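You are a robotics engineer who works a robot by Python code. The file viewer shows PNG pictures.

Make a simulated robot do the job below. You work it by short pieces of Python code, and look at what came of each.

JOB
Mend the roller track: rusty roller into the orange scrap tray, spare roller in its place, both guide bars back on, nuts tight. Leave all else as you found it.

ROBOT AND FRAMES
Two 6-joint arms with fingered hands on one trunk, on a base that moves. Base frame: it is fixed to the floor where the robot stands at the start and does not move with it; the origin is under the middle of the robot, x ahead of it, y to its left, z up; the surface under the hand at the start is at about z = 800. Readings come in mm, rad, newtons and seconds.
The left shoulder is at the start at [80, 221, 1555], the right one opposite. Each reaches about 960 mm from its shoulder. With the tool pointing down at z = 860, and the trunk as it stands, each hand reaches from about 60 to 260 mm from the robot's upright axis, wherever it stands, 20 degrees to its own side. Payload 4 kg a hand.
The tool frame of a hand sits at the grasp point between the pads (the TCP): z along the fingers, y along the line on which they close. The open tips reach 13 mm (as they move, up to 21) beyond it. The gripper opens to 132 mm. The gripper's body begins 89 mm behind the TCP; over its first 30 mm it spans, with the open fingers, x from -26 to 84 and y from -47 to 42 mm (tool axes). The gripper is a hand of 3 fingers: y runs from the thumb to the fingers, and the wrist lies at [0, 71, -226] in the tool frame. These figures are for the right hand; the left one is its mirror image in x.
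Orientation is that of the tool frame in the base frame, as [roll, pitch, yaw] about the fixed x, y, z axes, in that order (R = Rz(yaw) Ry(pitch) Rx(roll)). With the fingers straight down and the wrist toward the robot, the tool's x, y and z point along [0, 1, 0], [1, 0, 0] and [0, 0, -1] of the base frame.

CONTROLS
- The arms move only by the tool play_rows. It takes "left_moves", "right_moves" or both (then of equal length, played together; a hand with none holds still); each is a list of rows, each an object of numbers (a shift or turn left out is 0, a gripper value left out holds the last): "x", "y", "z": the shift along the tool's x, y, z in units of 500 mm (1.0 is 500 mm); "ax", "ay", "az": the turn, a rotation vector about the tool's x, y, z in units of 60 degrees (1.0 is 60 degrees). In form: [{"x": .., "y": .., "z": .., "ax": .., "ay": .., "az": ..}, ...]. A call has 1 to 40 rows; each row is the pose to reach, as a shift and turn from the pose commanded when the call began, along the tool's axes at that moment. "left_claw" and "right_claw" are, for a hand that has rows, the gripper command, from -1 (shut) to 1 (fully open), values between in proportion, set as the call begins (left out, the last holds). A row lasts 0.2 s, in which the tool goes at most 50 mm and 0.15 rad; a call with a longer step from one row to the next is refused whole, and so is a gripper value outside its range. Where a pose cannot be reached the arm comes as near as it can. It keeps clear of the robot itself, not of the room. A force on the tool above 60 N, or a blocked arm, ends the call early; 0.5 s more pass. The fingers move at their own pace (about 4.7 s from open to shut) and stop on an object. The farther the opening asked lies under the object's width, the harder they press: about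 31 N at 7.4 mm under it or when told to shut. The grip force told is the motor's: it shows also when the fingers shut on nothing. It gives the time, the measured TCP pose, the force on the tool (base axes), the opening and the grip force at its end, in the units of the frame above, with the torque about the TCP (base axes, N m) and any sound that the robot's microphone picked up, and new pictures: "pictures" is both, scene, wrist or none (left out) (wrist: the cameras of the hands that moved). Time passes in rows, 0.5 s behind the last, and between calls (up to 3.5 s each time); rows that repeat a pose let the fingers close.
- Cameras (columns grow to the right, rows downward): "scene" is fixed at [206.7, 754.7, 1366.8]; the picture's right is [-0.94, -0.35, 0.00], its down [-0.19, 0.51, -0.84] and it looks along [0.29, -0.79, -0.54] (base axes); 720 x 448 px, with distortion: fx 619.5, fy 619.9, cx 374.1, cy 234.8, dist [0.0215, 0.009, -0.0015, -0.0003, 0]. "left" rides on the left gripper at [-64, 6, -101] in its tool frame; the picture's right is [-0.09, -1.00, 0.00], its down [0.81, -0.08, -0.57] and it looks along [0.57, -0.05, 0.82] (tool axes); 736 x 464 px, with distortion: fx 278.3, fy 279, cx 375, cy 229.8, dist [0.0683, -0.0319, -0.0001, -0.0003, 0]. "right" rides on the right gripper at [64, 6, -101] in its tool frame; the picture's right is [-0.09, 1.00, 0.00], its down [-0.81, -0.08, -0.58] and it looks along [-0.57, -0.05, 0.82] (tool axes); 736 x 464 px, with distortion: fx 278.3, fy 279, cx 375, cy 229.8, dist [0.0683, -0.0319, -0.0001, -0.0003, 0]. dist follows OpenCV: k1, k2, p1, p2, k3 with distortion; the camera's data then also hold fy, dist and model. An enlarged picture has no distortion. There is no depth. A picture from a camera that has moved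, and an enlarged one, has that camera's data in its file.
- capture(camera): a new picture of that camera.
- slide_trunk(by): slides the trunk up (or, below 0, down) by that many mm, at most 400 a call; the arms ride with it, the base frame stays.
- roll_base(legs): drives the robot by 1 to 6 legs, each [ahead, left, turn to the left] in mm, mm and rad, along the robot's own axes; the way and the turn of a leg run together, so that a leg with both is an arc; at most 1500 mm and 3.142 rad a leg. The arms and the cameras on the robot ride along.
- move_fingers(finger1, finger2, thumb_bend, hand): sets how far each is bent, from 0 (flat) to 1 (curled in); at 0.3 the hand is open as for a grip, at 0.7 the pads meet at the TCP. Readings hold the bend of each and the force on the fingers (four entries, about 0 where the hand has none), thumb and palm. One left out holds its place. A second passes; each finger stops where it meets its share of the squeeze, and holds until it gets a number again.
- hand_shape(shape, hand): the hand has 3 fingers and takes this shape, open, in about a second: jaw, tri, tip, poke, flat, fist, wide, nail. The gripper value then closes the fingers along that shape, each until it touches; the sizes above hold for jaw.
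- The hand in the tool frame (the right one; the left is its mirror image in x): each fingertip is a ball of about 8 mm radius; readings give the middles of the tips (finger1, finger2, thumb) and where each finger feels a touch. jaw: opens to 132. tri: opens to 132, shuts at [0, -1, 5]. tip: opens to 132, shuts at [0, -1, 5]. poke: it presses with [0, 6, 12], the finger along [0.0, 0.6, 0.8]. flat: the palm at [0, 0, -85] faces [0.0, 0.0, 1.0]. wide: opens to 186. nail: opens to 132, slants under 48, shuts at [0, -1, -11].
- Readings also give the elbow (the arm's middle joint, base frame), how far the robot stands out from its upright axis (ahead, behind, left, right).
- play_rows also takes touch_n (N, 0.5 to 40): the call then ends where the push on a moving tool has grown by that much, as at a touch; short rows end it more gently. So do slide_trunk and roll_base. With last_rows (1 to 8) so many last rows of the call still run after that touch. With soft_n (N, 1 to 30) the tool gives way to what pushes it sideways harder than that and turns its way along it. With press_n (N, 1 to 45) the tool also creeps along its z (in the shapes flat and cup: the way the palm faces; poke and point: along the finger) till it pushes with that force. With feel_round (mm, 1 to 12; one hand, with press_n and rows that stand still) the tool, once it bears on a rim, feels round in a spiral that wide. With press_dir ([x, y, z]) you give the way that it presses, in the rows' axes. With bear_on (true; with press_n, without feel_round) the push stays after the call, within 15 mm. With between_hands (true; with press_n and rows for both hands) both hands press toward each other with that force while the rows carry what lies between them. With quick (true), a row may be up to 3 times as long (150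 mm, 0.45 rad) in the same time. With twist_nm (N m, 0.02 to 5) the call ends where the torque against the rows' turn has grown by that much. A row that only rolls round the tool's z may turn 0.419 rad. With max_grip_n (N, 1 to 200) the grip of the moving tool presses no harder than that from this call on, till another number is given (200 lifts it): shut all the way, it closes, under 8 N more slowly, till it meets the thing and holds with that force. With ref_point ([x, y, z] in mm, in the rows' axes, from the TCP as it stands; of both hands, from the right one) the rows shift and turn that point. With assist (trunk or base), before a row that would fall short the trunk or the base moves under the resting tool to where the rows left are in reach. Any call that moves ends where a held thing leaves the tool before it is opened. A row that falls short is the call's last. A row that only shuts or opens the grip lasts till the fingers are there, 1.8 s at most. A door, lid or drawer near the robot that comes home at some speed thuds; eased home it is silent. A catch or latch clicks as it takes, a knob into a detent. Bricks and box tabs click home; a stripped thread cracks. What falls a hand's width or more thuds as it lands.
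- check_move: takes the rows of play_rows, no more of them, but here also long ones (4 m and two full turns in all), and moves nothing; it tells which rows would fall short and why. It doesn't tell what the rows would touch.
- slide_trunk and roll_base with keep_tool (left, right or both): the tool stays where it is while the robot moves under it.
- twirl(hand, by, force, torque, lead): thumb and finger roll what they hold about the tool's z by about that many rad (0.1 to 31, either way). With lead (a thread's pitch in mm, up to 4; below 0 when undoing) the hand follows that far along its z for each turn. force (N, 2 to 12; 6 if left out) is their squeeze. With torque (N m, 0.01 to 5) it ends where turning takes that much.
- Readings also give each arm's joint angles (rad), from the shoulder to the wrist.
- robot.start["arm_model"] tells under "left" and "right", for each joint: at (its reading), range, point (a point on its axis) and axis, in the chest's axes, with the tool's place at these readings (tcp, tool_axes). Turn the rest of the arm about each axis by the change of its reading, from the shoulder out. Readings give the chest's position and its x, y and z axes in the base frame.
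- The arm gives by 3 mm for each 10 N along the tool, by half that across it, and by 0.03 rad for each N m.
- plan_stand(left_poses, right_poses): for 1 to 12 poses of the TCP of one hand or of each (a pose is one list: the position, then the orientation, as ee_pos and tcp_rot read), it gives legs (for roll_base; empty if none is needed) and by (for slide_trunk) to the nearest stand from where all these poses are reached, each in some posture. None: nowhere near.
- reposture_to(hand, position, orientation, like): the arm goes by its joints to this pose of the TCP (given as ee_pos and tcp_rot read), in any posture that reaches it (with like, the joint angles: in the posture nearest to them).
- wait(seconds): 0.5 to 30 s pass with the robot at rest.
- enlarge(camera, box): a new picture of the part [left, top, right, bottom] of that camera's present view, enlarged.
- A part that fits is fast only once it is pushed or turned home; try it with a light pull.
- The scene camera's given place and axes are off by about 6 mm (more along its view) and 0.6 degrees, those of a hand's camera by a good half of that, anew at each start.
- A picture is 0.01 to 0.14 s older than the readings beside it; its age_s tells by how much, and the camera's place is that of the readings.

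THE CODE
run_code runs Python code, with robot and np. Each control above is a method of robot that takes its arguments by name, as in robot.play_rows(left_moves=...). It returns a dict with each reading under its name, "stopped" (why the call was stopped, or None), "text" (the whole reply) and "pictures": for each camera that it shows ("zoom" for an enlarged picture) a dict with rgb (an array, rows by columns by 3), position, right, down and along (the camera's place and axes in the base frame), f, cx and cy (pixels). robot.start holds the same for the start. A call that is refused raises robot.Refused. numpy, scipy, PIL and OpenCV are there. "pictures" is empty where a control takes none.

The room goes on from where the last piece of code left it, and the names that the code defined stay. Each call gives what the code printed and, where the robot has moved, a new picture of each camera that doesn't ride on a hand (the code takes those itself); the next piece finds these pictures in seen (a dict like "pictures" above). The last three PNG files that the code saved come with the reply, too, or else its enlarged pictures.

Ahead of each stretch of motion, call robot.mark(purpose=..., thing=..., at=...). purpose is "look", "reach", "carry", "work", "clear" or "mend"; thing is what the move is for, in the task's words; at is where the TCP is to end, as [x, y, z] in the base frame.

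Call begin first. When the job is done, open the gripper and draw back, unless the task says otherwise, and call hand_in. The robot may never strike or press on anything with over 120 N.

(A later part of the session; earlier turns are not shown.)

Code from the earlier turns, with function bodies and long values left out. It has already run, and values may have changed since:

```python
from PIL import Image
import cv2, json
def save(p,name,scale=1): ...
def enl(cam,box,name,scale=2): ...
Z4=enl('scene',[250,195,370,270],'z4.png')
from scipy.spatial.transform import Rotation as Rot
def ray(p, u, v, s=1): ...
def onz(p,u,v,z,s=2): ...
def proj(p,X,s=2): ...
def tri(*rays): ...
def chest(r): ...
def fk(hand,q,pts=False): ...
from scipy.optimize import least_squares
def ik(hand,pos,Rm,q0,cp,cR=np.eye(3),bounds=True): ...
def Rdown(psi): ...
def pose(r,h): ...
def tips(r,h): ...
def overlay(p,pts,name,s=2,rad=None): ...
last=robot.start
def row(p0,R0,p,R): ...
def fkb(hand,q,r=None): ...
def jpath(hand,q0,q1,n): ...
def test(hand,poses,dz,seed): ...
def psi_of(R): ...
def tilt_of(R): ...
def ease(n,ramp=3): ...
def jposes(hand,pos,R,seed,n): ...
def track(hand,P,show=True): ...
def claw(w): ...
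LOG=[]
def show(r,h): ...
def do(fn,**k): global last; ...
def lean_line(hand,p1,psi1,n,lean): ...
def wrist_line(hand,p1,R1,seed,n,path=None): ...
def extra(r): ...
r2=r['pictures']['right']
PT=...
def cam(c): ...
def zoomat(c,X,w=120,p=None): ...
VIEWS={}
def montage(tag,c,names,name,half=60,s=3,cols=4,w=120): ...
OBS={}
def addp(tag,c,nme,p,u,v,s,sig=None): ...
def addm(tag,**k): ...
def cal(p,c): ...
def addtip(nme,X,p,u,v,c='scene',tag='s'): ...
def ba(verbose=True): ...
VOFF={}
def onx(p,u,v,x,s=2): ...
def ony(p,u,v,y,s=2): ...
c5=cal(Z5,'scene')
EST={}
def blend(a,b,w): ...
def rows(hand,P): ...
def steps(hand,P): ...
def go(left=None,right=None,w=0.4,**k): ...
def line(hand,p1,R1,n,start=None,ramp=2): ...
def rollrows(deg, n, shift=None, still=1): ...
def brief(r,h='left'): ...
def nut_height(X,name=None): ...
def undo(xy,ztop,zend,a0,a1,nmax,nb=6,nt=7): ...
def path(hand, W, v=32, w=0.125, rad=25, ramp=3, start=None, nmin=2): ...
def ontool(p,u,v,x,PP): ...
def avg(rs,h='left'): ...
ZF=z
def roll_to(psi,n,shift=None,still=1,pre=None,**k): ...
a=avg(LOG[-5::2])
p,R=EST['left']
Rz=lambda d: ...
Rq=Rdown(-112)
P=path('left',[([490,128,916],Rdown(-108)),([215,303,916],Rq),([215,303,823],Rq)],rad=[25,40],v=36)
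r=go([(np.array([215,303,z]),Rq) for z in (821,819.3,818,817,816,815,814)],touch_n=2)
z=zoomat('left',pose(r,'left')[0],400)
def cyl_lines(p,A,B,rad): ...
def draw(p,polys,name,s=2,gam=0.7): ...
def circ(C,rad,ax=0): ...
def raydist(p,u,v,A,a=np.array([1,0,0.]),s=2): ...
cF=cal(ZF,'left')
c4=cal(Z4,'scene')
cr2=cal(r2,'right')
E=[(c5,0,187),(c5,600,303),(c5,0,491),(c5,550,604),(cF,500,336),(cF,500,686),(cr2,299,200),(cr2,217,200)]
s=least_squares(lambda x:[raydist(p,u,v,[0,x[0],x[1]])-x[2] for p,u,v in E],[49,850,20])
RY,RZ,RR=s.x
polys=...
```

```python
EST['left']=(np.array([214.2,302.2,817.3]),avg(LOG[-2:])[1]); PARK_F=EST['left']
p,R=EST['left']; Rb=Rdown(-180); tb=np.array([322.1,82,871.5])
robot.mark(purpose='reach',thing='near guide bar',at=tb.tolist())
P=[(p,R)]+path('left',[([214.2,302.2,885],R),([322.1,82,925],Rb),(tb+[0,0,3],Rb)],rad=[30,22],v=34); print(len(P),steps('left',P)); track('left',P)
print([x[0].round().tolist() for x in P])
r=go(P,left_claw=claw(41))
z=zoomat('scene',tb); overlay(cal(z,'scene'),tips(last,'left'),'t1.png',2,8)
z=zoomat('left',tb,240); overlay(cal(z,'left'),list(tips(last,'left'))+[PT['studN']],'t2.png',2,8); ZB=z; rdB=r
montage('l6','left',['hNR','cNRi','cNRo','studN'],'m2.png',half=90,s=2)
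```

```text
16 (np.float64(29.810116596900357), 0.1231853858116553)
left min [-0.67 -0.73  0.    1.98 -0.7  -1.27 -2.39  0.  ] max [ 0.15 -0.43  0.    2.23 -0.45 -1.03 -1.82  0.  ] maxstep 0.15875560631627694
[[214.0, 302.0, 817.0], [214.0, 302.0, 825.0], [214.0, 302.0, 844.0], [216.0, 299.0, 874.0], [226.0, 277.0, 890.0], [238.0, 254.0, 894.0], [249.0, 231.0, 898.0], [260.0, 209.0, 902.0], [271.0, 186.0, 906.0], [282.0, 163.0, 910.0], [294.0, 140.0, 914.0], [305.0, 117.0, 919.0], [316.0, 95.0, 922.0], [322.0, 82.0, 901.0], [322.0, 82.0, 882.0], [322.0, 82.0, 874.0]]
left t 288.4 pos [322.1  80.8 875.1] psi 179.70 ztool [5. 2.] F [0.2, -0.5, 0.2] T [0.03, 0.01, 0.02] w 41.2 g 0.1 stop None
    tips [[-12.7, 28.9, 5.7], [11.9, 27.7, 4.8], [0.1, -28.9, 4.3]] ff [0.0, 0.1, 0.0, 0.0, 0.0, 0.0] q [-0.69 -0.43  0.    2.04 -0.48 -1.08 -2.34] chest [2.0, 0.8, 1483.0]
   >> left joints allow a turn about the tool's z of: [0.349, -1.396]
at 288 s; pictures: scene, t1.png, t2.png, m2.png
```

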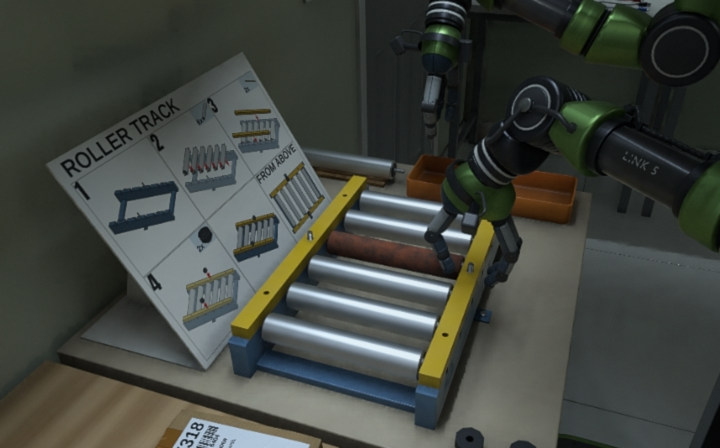

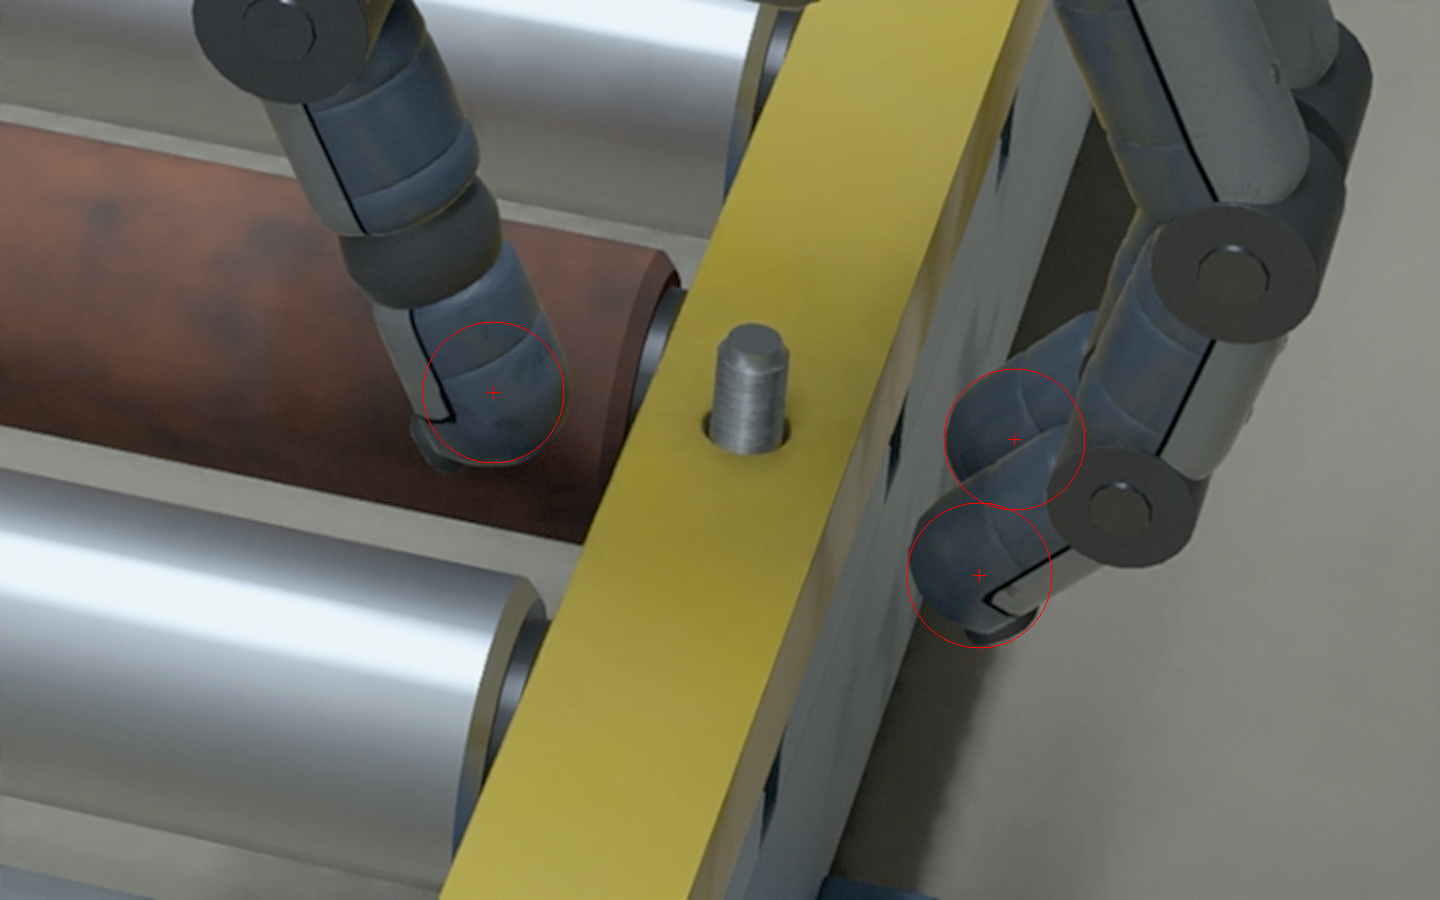

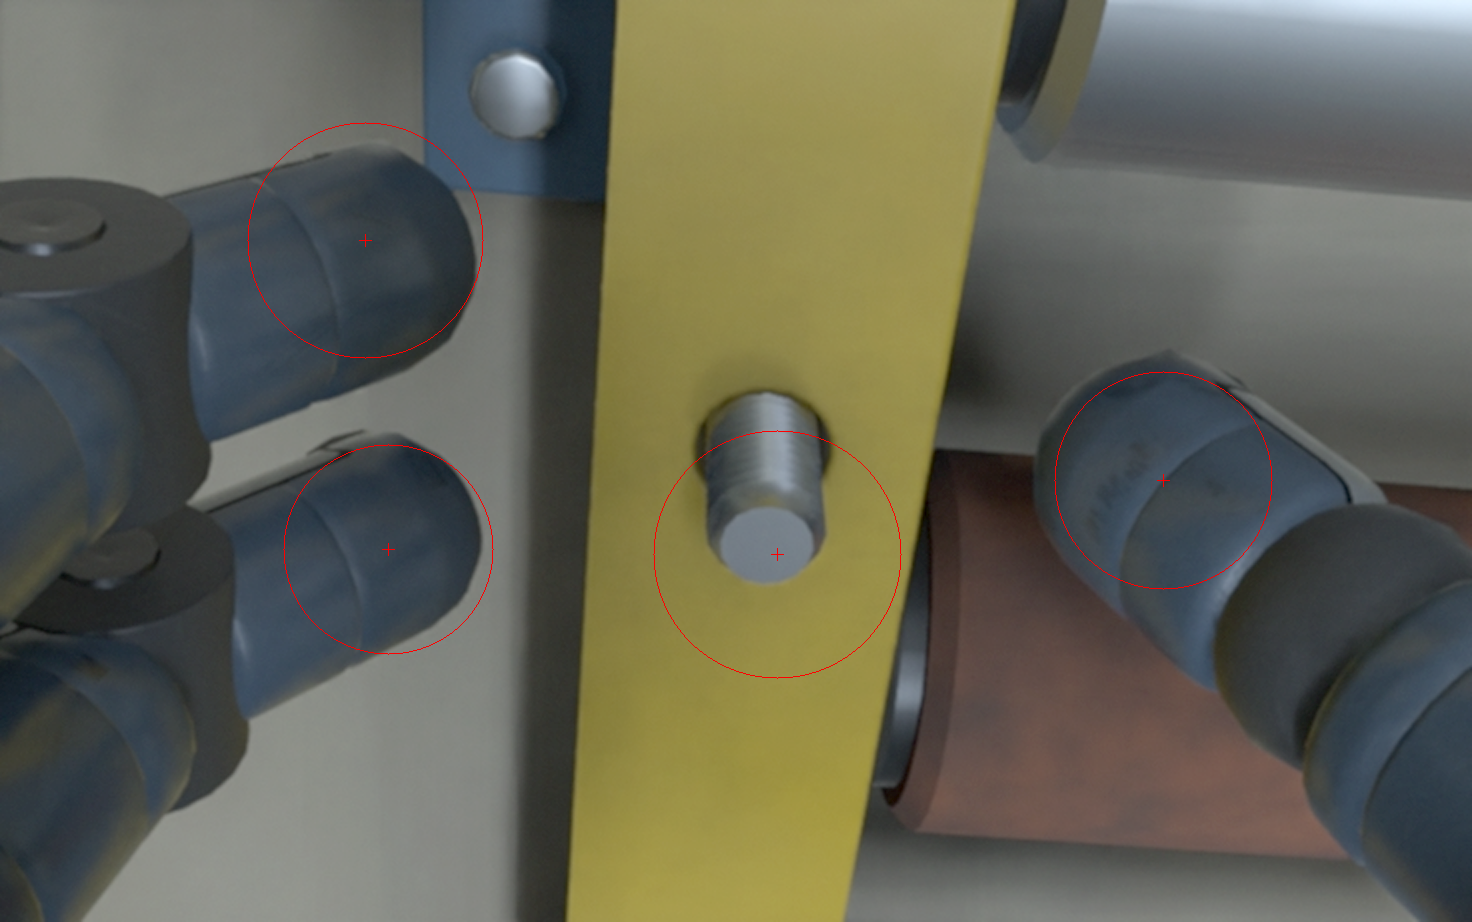

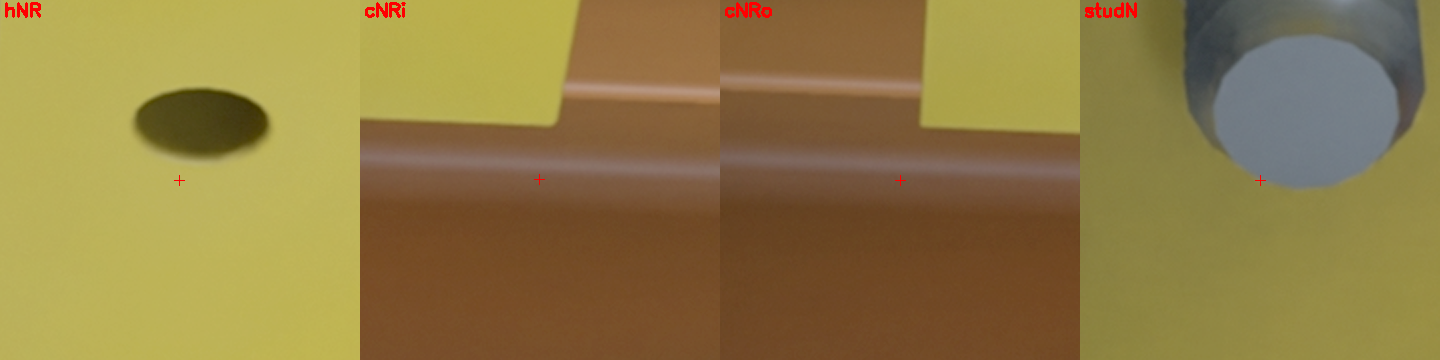

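```python
addm('l6',hNR=(202,123),cNRi=(557,127),cNRo=(920,127),studN=(1306,111))
zs=zoomat('scene',tb); addp('s','scene','studN',zs,755,342,2)
ba(False); print({k:PT[k] for k in('studN','nutN','nutF','hNR','hNL','hFR','hFL')})
def truepose(tag,r,h):
    c,o,A,_,_=[v for (t,n),v in OBS.items() if t==tag][0]; V=VOFF[tag]; p,R=pose(r,h)
    Q=A@Rot.from_rotvec(V[3:]).as_matrix()@A.T
    return o+A@V[:3]+Q@(p-o),Q@R
tp=truepose('l6',rdB,'left'); print(tp[0],psi_of(tp[1]),tp[1][:2,2]*1000,EST['left'][0])
EST['left']=blend(EST['left'],tp,0.75)
r=go(line('left',tb,Rb,2),w=0.15)
r=go([EST['left']]*2,left_claw=-1,max_grip_n=25,w=0.15); rdB2=r; GRIP_N=EST['left']
z=zoomat('scene',tb); overlay(cal(z,'scene'),tips(last,'left'),'t1.png',1,8)
z=zoomat('left',tb,240); overlay(cal(z,'left'),list(tips(last,'left'))+[PT['studN']],'t2.png',1,8)
montage('l7','left',['hNR','cNRi','cNRo','studN'],'m2.png',half=90,s=2)
```

```text
scene [-1.01 -4.71  7.43] [-0.31  0.07  0.71] [1.47 1.11 1.5 ]
left [-1.77  1.11 -0.81] [-0.24 -0.09 -0.05] [0.61 0.6  0.98]
right [-0.37 -0.88 -6.17] [ 0.12 -0.04 -0.22] [0.83 0.99 1.15]
l2 [-0.73  0.4   0.55] [-0.23 -0.95  0.61]
l3 [ 0.41 -0.4  -0.4 ] [-0.5  -0.52  0.24]
l4 [-0.02 -0.11 -0.01] [ 0.15 -0.03 -0.  ]
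l6 [ 0.28  0.23 -0.15] [-0.61  1.18 -1.08]
lF [-0.06 -0.04 -0.  ] [ 0.05 -0.09 -0.01]
r0 [-0.4  -0.18 -0.1 ] [ 0.96 -0.71 -0.15]
r2 [-0.24 -0.23  0.32] [0.96 0.58 0.47]
r3 [ 0.62  0.34 -0.34] [-1.34 -0.07 -1.34]
cost 35.883660536670654 156
{'studN': array([322.02,  82.1 , 885.86]), 'nutN': array([322.01,  82.1 , 890.96]), 'nutF': array([556.13,  81.53, 891.09]), 'hNR': array([322.02, -49.75, 873.87]), 'hNL': array([321.98, 214.03, 873.86]), 'hFR': array([556.29, -50.59, 873.88]), 'hFL': array([555.87, 213.63, 873.89])}
[322.52  80.67 875.4 ] 179.79086884066925 [5.  1.4] [322.1   81.52 874.74]
left t 289.2 pos [320.6  81.5 871.2] psi 179.70 ztool [5. 2.] F [0.3, -0.6, 0.7] T [-0.01, -0.01, 0.02] w 41.2 g 0.0 stop None
    tips [[-12.7, 28.9, 5.7], [11.9, 27.7, 4.8], [0.1, -28.9, 4.3]] ff [0.0, 0.1, 0.0, 0.0, 0.0, 0.0] q [-0.69 -0.44  0.    2.03 -0.49 -1.07 -2.33] chest [2.0, 0.8, 1483.0]
   >> left joints allow a turn about the tool's z of: [0.349, -1.396]
left t 291.0 pos [321.   81.6 870.8] psi 179.70 ztool [5. 2.] F [0.7, 0.4, 0.5] T [0.0, 0.04, 0.0] w 20.1 g 25.2 stop None
    tips [[-12.2, 17.9, 4.6], [11.4, 18.7, 5.4], [0.5, -16.5, 3.2]] ff [11.3, 11.7, 0.0, 0.0, 24.4, 0.0] q [-0.69 -0.44  0.    2.03 -0.49 -1.07 -2.33] chest [2.4, 0.9, 1483.0]
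   >> left_mean force: [0.32, -0.02, 0.07]
   >> left_touch: [[-12.1, 13.2, 4.6], [11.2, 12.1, 5.4], [0.1, -11.0, 2.9]]
   >> right_mean force: [0.0, 0.1, 0.11]
   >> left joints allow a turn about the tool's z of: [0.349, -1.396]
at 291 s; pictures: scene, t1.png, t2.png, m2.png
```

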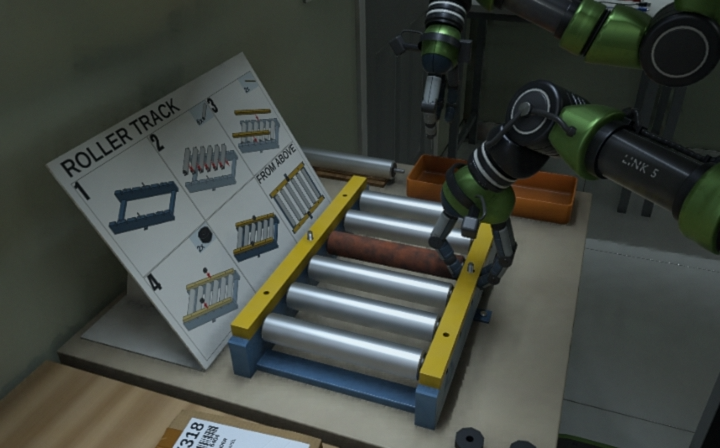

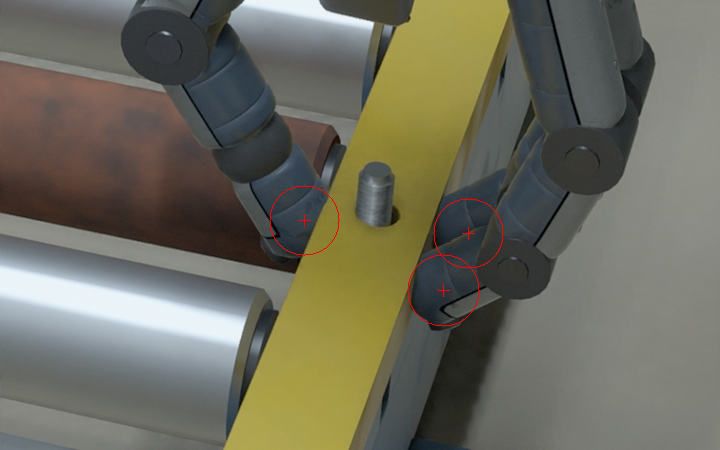

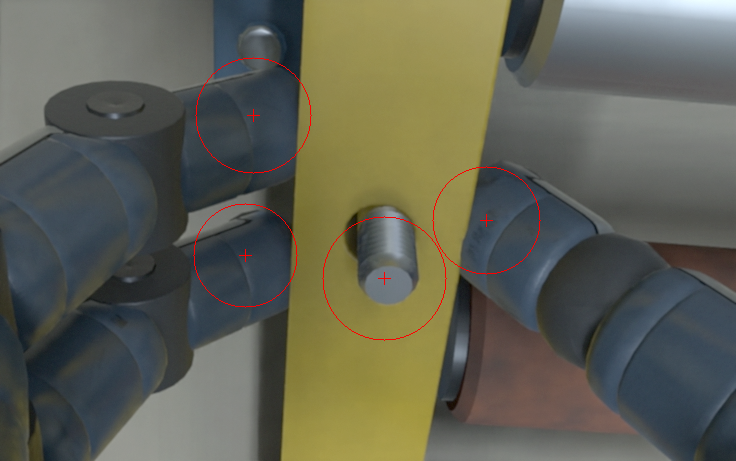

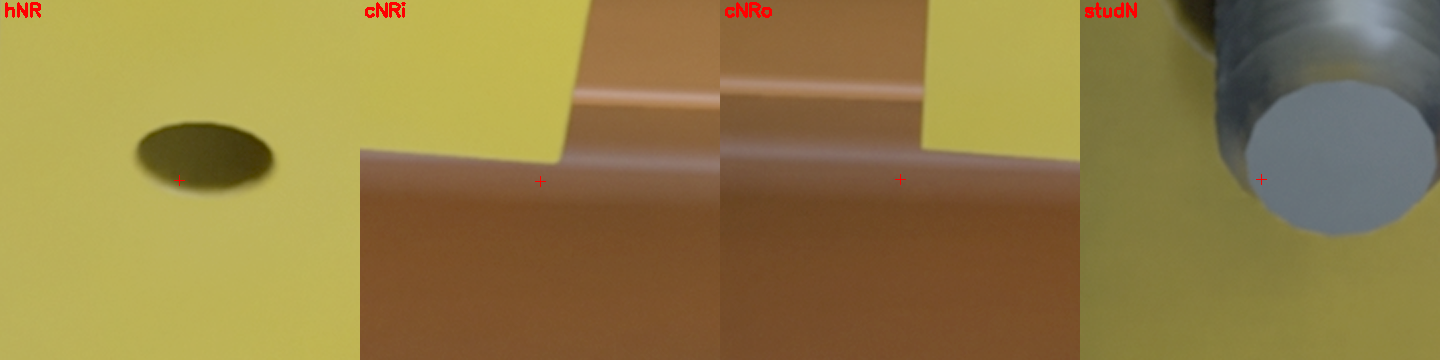

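```python
robot.mark(purpose='carry',thing='near guide bar',at=[238,70,815])
p,R=EST['left']
r=go([(p+[0.3,0,d],R) for d in (3,8,13,18,23,28,33,37)],touch_n=14,w=0.15); rdB3=r
z=enl('scene',[370,160,560,430],'t1.png'); 
z=zoomat('left',EST['left'][0],240); overlay(cal(z,'left'),[],'t2.png',1,8)
for k in ('hNR','cNRi','cNRo','hNL','cNLi','cNLo'): PT['_'+k]=PT[k]+[0,0,38.5]
PT['_mid']=np.array([322,82,912.4]); PT['pNR']=np.r_[PT['hNR'][:2],868]; PT['pNL']=np.r_[PT['hNL'][:2],868]
montage('s8','scene',['_hNR','_mid','_hNL','_cNRi','_cNRo','_cNLi','_cNLo','pNR','pNL','studN'],'m1.png',half=90,s=2)
```

```text
left t 293.1 pos [322.3  81.4 907.9] psi 179.70 ztool [5. 2.] F [0.5, 0.6, -1.5] T [0.01, 0.0, -0.03] w 20.2 g 25.5 stop None
    tips [[-12.2, 17.9, 4.6], [11.4, 18.7, 5.4], [0.5, -16.5, 3.2]] ff [12.0, 12.6, 0.1, 0.0, 24.5, 0.1] q [-0.69 -0.44  0.    2.14 -0.46 -1.16 -2.39] chest [2.1, 0.8, 1483.0]
   >> left_touch: [[-11.5, 13.6, 4.2], [11.2, 13.1, 4.8], [0.0, -11.4, 2.9]]
   >> left joints allow a turn about the tool's z of: [0.349, -1.222]
t1.png (450, 720, 3) 1034.0 208.4 124.6
at 293 s; pictures: scene, t1.png, t2.png, m1.png
```

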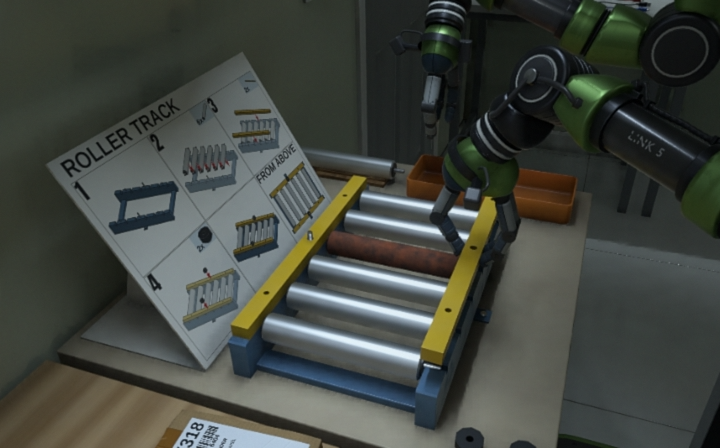

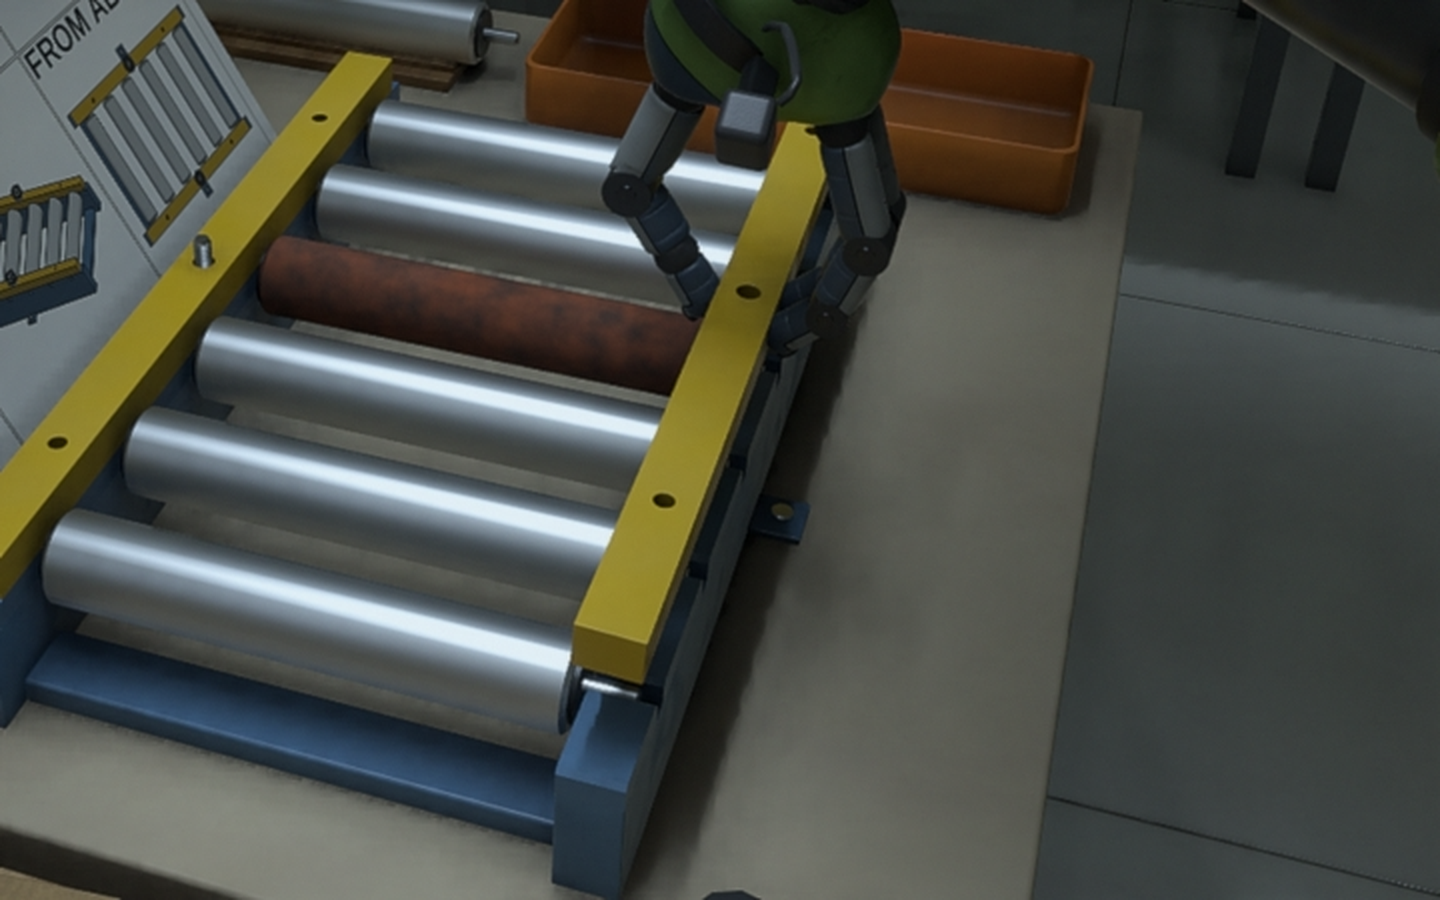

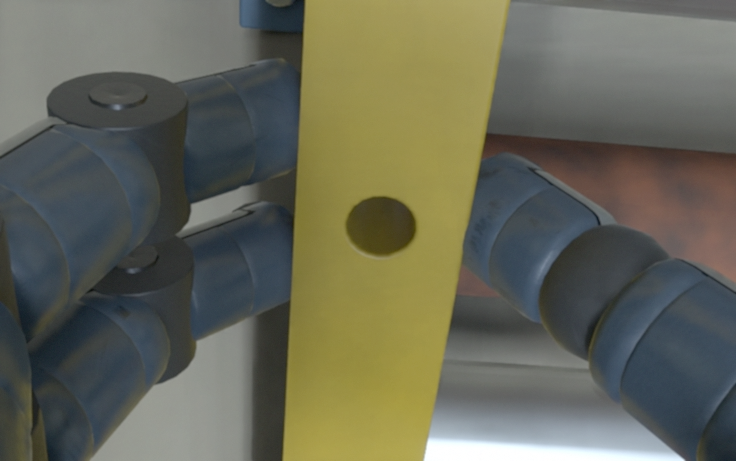

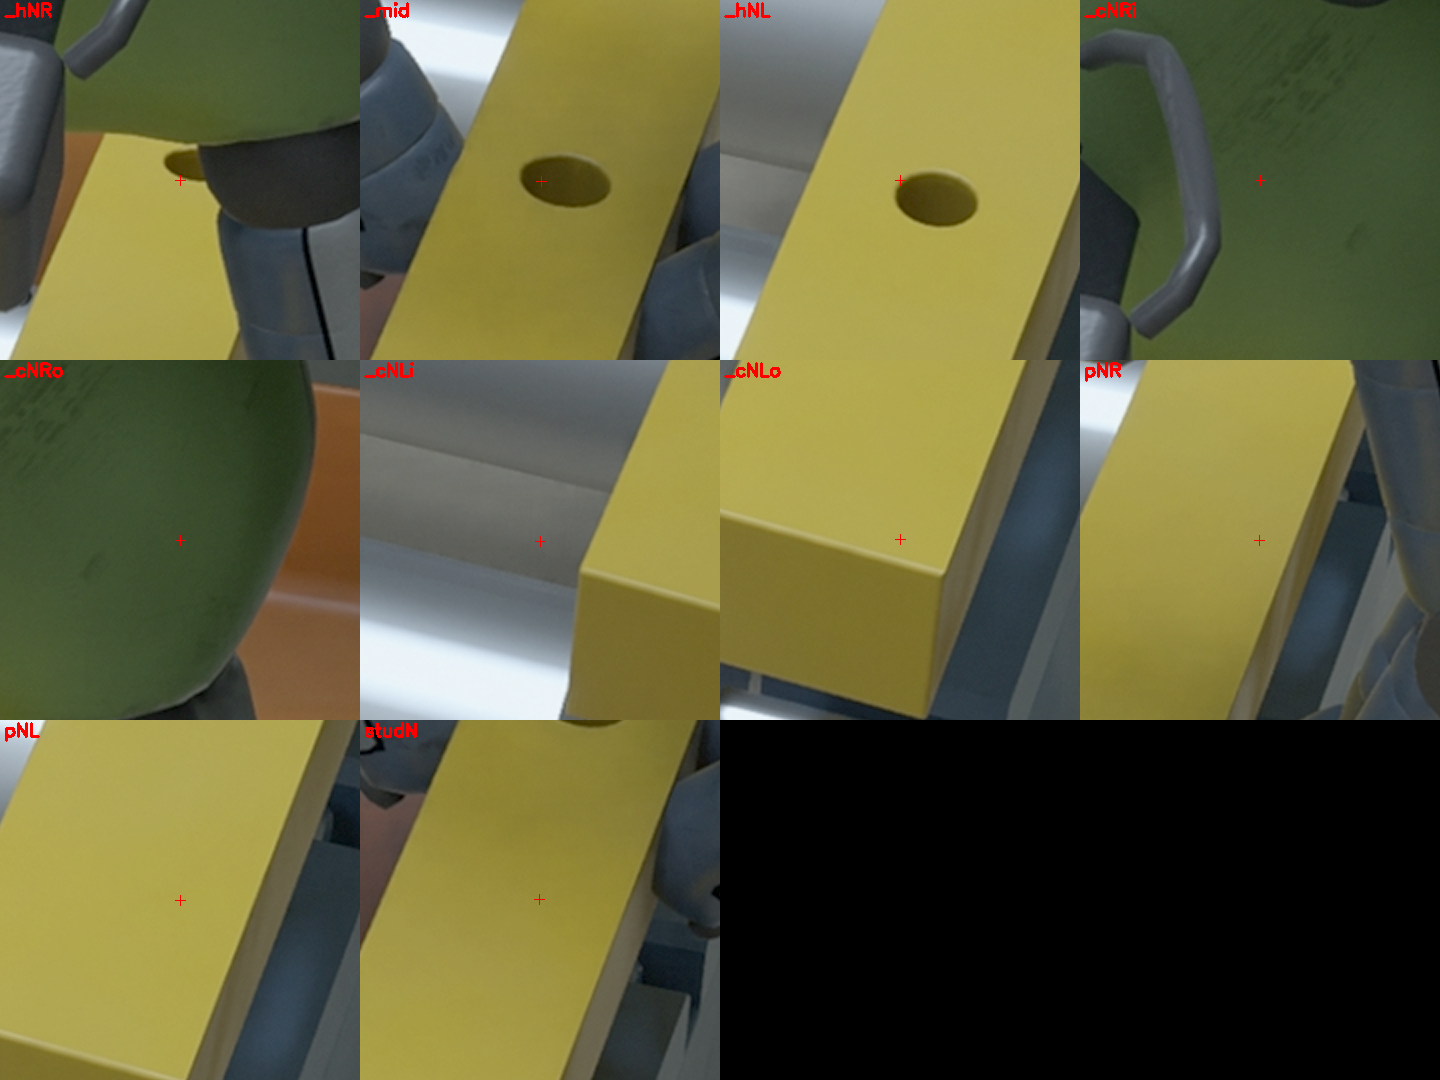

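```python
Rb2=Rdown(-180)
P=path('left',[([238,68,909],Rb2),([238,68,821],Rb2)],rad=35,v=24); print(len(P)); track('left',P)
r=go(P,w=0.3)
r=go([(np.array([238,68,z]),Rb2) for z in (819,817.3,816,815,814,813,812)],touch_n=2.5)
z=enl('scene',[430,190,620,448],'t1.png',1); 
z=zoomat('scene',EST['left'][0]); overlay(cal(z,'scene'),[],'t2.png',1,8)
```

```text
10
left min [-1.04 -0.55  0.    1.93 -0.66 -1.26 -2.38  0.  ] max [-0.69 -0.44  0.    2.19 -0.46 -1.11 -1.89  0.  ] maxstep 0.10312010900723267
left t 295.4 pos [236.1  69.  821.1] psi -179.84 ztool [-7. -3.] F [0.1, 0.8, -1.6] T [-0.03, 0.01, 0.0] w 20.2 g 25.0 stop None
    tips [[-12.2, 17.9, 4.6], [11.4, 18.7, 5.4], [0.5, -16.5, 3.2]] ff [11.8, 13.0, 0.0, 0.1, 24.8, 0.0] q [-1.05 -0.53  0.    1.93 -0.67 -1.12 -1.87] chest [2.0, 1.0, 1483.0]
   >> left_touch: [[-12.0, 12.4, 4.7], [11.4, 11.8, 4.2], [0.3, -11.4, 2.8]]
   >> left joints allow a turn about the tool's z of: [0.698, -1.396]
left t 297.4 pos [237.5  67.5 815.4] psi -179.84 ztool [-7. -3.] F [-0.1, 0.8, -0.7] T [0.05, 0.01, 0.0] w 20.6 g 25.3 stop stopped in row 7 (left hand): the force on the tool changed by as much as was asked; the commanded pose now lies on the row's line, as far along as the tool got
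    tips [[-11.8, 17.1, 5.0], [12.7, 17.5, 4.7], [0.5, -16.5, 3.2]] ff [12.0, 12.9, 0.1, 0.0, 24.9, 0.1] q [-1.05 -0.52  0.    1.91 -0.67 -1.11 -1.86] chest [2.0, 1.0, 1483.0]
   >> left_touch: [[-12.4, 12.4, 5.2], [10.7, 12.2, 5.1], [0.2, -11.9, 3.3]]
   >> left joints allow a turn about the tool's z of: [0.698, -1.396]
   >> stopped in row 7 (left hand): the force on the tool changed by as much as was asked; the commanded pose now lies on the row's line, as far along as the tool got
t1.png (450, 720, 3) 1082.5 96.9 78.0
at 297 s; pictures: scene, t1.png, t2.png
```

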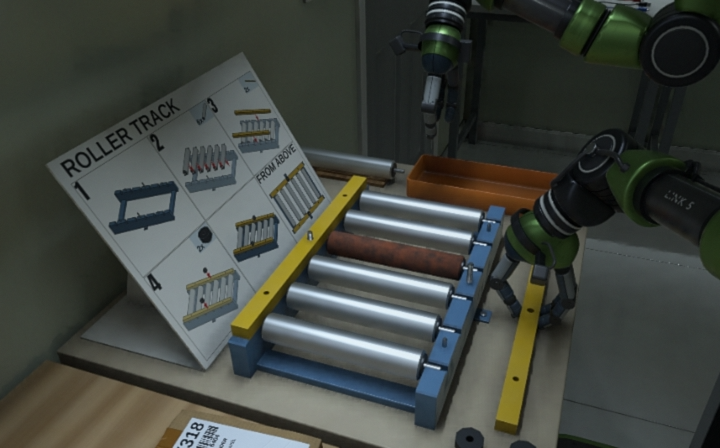

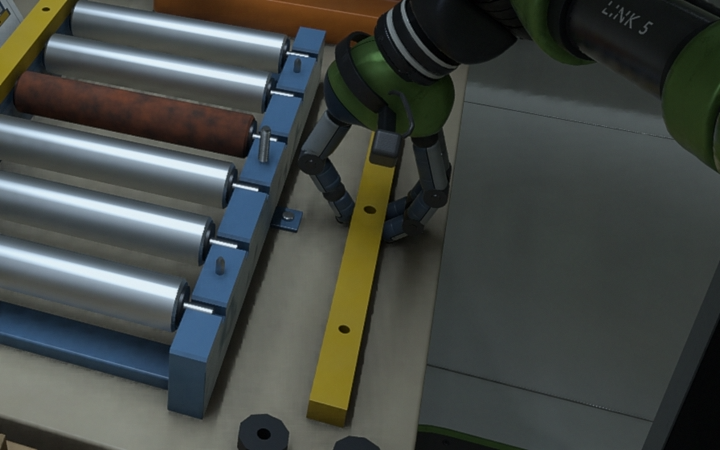

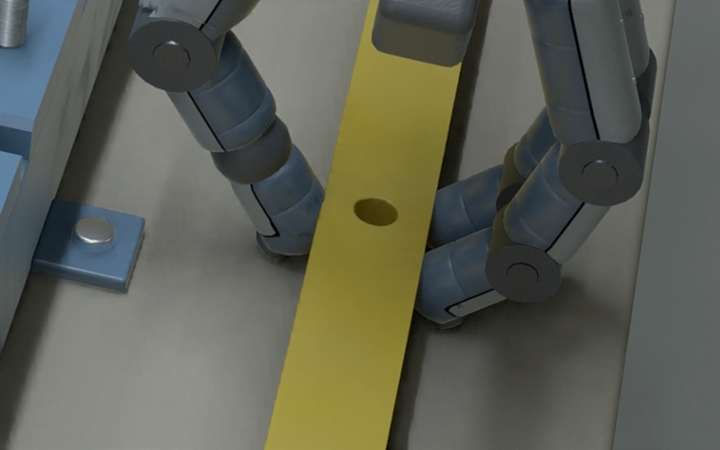

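```python
def montage(tag,c,names,name,half=90,s=2,cols=4,w=120):
    p=cal(cam(c),c); tiles=[]
    for nme in names:
        z=zoomat(c,PT[nme],w,p); u,v=proj(cal(z,c),PT[nme],1)[0]; u0=int(round(u))-half; v0=int(round(v))-half
        M=np.array([[s,0,-u0*s+(s-1)/2],[0,s,-v0*s+(s-1)/2]],float)
        im=cv2.warpAffine(np.asarray(z['rgb']).astype(np.uint8),M,(2*half*s,2*half*s),flags=cv2.INTER_CUBIC)
        im=(255*(im/255.)**0.65).astype(np.uint8)
        cv2.putText(im,nme,(4,16),0,0.6,(255,0,0),2); cv2.drawMarker(im,(int((u-u0)*s+(s-1)/2),int((v-v0)*s+(s-1)/2)),(255,0,0),0,10,1)
        i=len(tiles); VIEWS[tag,nme]=(c,z,u0,v0,s,(i%cols)*2*half*s,(i//cols)*2*half*s); tiles.append(im)
    while len(tiles)%cols: tiles.append(np.zeros_like(tiles[0]))
    Image.fromarray(np.vstack([np.hstack(tiles[i:i+cols]) for i in range(0,len(tiles),cols)])).save(name)
EST['left']=(np.array([237.0,68.2,815.2]),blend(avg(LOG[-2:]),(0,Rb2),0.4)[1]); PARK_B=EST['left']
Ry=lambda d: Rot.from_rotvec([0,np.radians(d),0]).as_matrix()
Rx=lambda d: Rot.from_rotvec([np.radians(d),0,0]).as_matrix()
p,R=EST['left']; Rfb=Ry(2.3)@Rdown(-179.9); tfb=np.array([556.3,81.5,872.8])
robot.mark(purpose='reach',thing='far guide bar',at=tfb.tolist())
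P=[(p,R)]+path('left',[([237,68,925],R),([556.3,81.5,925],Rfb),(tfb+[0,0,7],Rfb)],rad=[30,22],v=34); print(len(P),steps('left',P)); track('left',P)
print([x[0].round().tolist() for x in P])
r=go(P,left_claw=claw(38)); rdC=r
PT['studF']=np.r_[PT['nutF'][:2],886]
montage('l9','left',['hFR','cFRi','cFRo','studF'],'m2.png')
PT['slotN']=np.array([322,49,853.])
montage('s','scene',['pNR','pNL','studF','slotN'],'m1.png')
z=zoomat('scene',tfb); overlay(cal(z,'scene'),tips(last,'left'),'t1.png',1,8)
```

```text
17 (np.float64(33.95302113769728), 0.0038497798134607877)
left min [-1.04 -0.56  0.    1.49 -0.67 -1.3  -2.78  0.  ] max [-0.32  0.16  0.    2.23 -0.22 -1.03 -1.88  0.  ] maxstep 0.1464188062905687
[[237.0, 68.0, 815.0], [237.0, 68.0, 823.0], [237.0, 68.0, 842.0], [237.0, 68.0, 873.0], [238.0, 68.0, 907.0], [264.0, 69.0, 925.0], [298.0, 71.0, 925.0], [332.0, 72.0, 925.0], [366.0, 73.0, 925.0], [400.0, 75.0, 925.0], [434.0, 76.0, 925.0], [468.0, 78.0, 925.0], [502.0, 79.0, 925.0], [535.0, 81.0, 925.0], [556.0, 81.0, 907.0], [556.0, 82.0, 888.0], [556.0, 82.0, 880.0]]
left t 302.3 pos [556.2  81.1 879.7] psi -179.78 ztool [-35.   2.] F [0.1, -0.3, 0.4] T [-0.02, 0.01, -0.01] w 38.8 g 0.0 stop None
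    tips [[-12.4, 26.7, 4.3], [11.5, 27.3, 4.9], [0.1, -28.0, 3.4]] ff [0.0, 0.0, 0.1, 0.1, 0.0, 0.0] q [-0.33  0.14  0.    1.51 -0.24 -1.03 -2.75] chest [3.0, -0.6, 1484.1]
   >> left joints allow a turn about the tool's z of: [0.175, -1.92]
at 302 s; pictures: scene, m2.png, m1.png, t1.png
```

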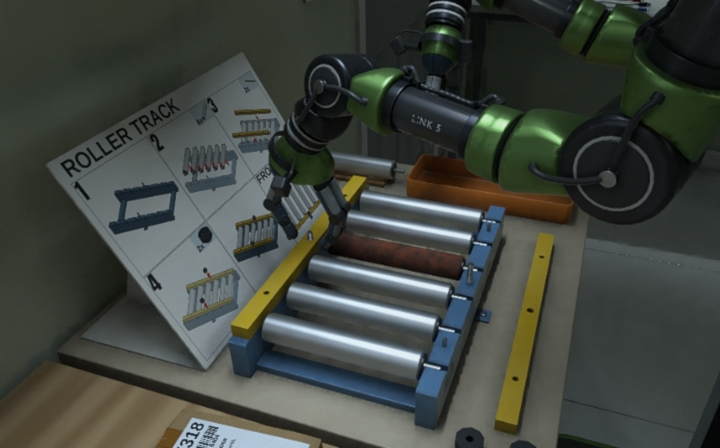

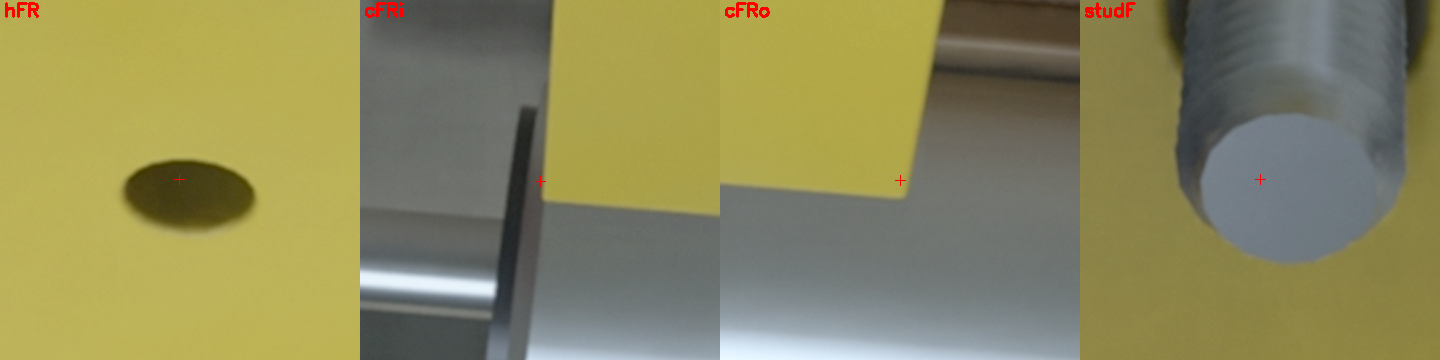

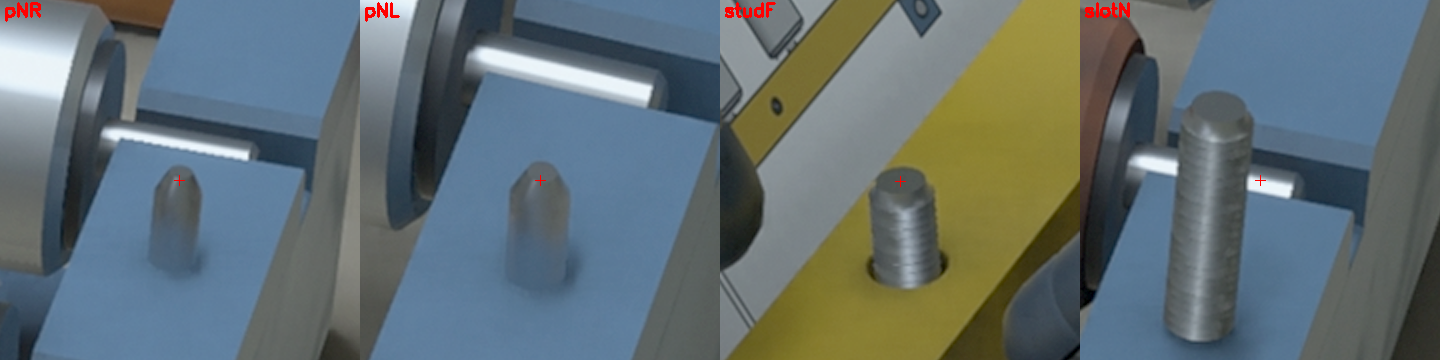

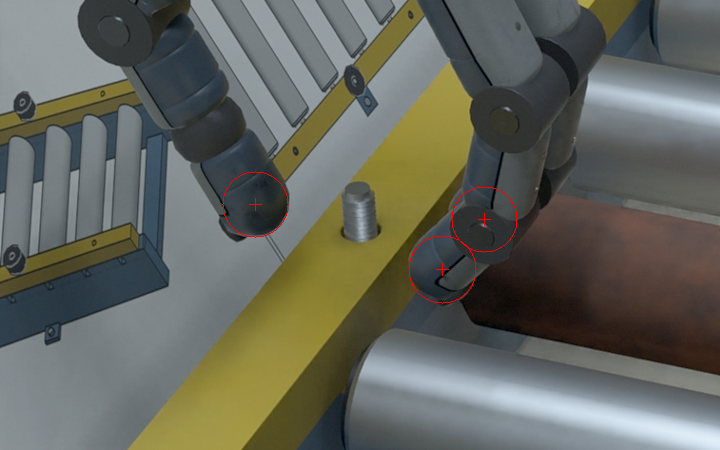

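```python
addm('l9',hFR=(189,195),cFRi=(543,200),cFRo=(905,199),studF=(1289,188)); addm('s',studF=(901,181))
ba(False); print({k:PT[k] for k in('studN','studF','hNR','hNL','hFR','hFL')})
tp=truepose('l9',rdC,'left'); print(tp[0],psi_of(tp[1]),tp[1][:2,2]*1000,EST['left'][0])
EST['left']=blend(EST['left'],tp,0.75)
tfb=np.r_[PT['studF'][:2]+[0.4,0],872.8]
r=go(line('left',tfb,Rfb,3),touch_n=3,w=0.15)
assert not r['stopped']
r=go([EST['left']]*2,left_claw=-1,max_grip_n=20,w=0.1); rdC2=r; GRIP_F=EST['left']
z=zoomat('scene',tfb); overlay(cal(z,'scene'),tips(last,'left'),'t1.png',1,8)
z=zoomat('left',tfb,240); overlay(cal(z,'left'),[PT['studF']],'t2.png',1)
montage('l10','left',['hFR','cFRi','cFRo','studF'],'m2.png')
```

```text
scene [-0.9  -5.13  7.14] [-0.34  0.07  0.7 ] [1.46 1.08 1.46]
left [-2.08  1.21 -0.43] [-0.19 -0.03 -0.07] [0.57 0.56 0.95]
right [-0.26 -0.96 -5.84] [ 0.13 -0.05 -0.22] [0.81 0.98 1.12]
l2 [-0.76  0.45  0.45] [-0.66 -1.1   0.92]
l3 [ 0.44 -0.36 -0.55] [-0.94 -0.72  0.47]
l4 [ 0.01 -0.06 -0.  ] [0.08 0.02 0.  ]
l6 [ 0.45  0.28 -0.28] [-1.06  1.02 -0.68]
l9 [-0.57 -0.17  0.39] [ 1.6   0.29 -1.08]
lF [ 0.27 -0.05 -0.01] [0.06 0.36 0.02]
r0 [-0.43 -0.18 -0.1 ] [ 0.96 -0.8  -0.09]
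r2 [-0.22 -0.24  0.32] [1.01 0.61 0.41]
r3 [ 0.62  0.34 -0.33] [-1.34 -0.06 -1.37]
cost 40.53440155131004 170
{'studN': array([322.  ,  81.85, 885.69]), 'studF': array([556.33,  81.38, 885.66]), 'hNR': array([322.05, -49.94, 873.7 ]), 'hNL': array([321.96, 213.82, 873.68]), 'hFR': array([556.38, -50.68, 873.69]), 'hFL': array([556.01, 213.56, 873.72])}
[555.64  81.13 879.2 ] -179.71857696458704 [-35.13   3.42] [556.26  81.34 879.76]
left t 303.2 pos [558.7  80.5 873.9] psi -179.78 ztool [-43.  -1.] F [0.0, 0.6, -1.0] T [0.0, 0.01, 0.02] w 38.8 g 0.1 stop None
    tips [[-12.4, 26.7, 4.3], [11.5, 27.3, 4.9], [0.1, -28.0, 3.4]] ff [0.1, 0.0, 0.0, 0.0, 0.1, 0.0] q [-0.33  0.15  0.    1.48 -0.23 -1.02 -2.75] chest [3.0, -0.6, 1484.1]
   >> left joints allow a turn about the tool's z of: [0.175, -2.094]
left t 304.9 pos [556.6  81.8 873.2] psi -179.73 ztool [-46.  -2.] F [-2.8, 0.2, 0.2] T [-0.03, 0.03, -0.06] w 20.8 g 20.1 stop None
    tips [[-11.2, 18.3, 4.9], [12.3, 18.6, 5.2], [0.0, -17.3, 3.0]] ff [9.9, 10.4, 0.1, 0.1, 17.2, 0.0] q [-0.33  0.15  0.    1.48 -0.23 -1.02 -2.75] chest [3.1, 0.1, 1483.9]
   >> left_mean force: [-1.0, -0.11, 0.12]
   >> left_touch: [[-10.8, 12.3, 5.1], [11.8, 11.5, 4.5], [0.2, -12.4, 3.1]]
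   >> right_mean force: [-0.05, 0.06, -0.03]
   >> left joints allow a turn about the tool's z of: [0.175, -2.094]
at 305 s; pictures: scene, t1.png, t2.png, m2.png
```

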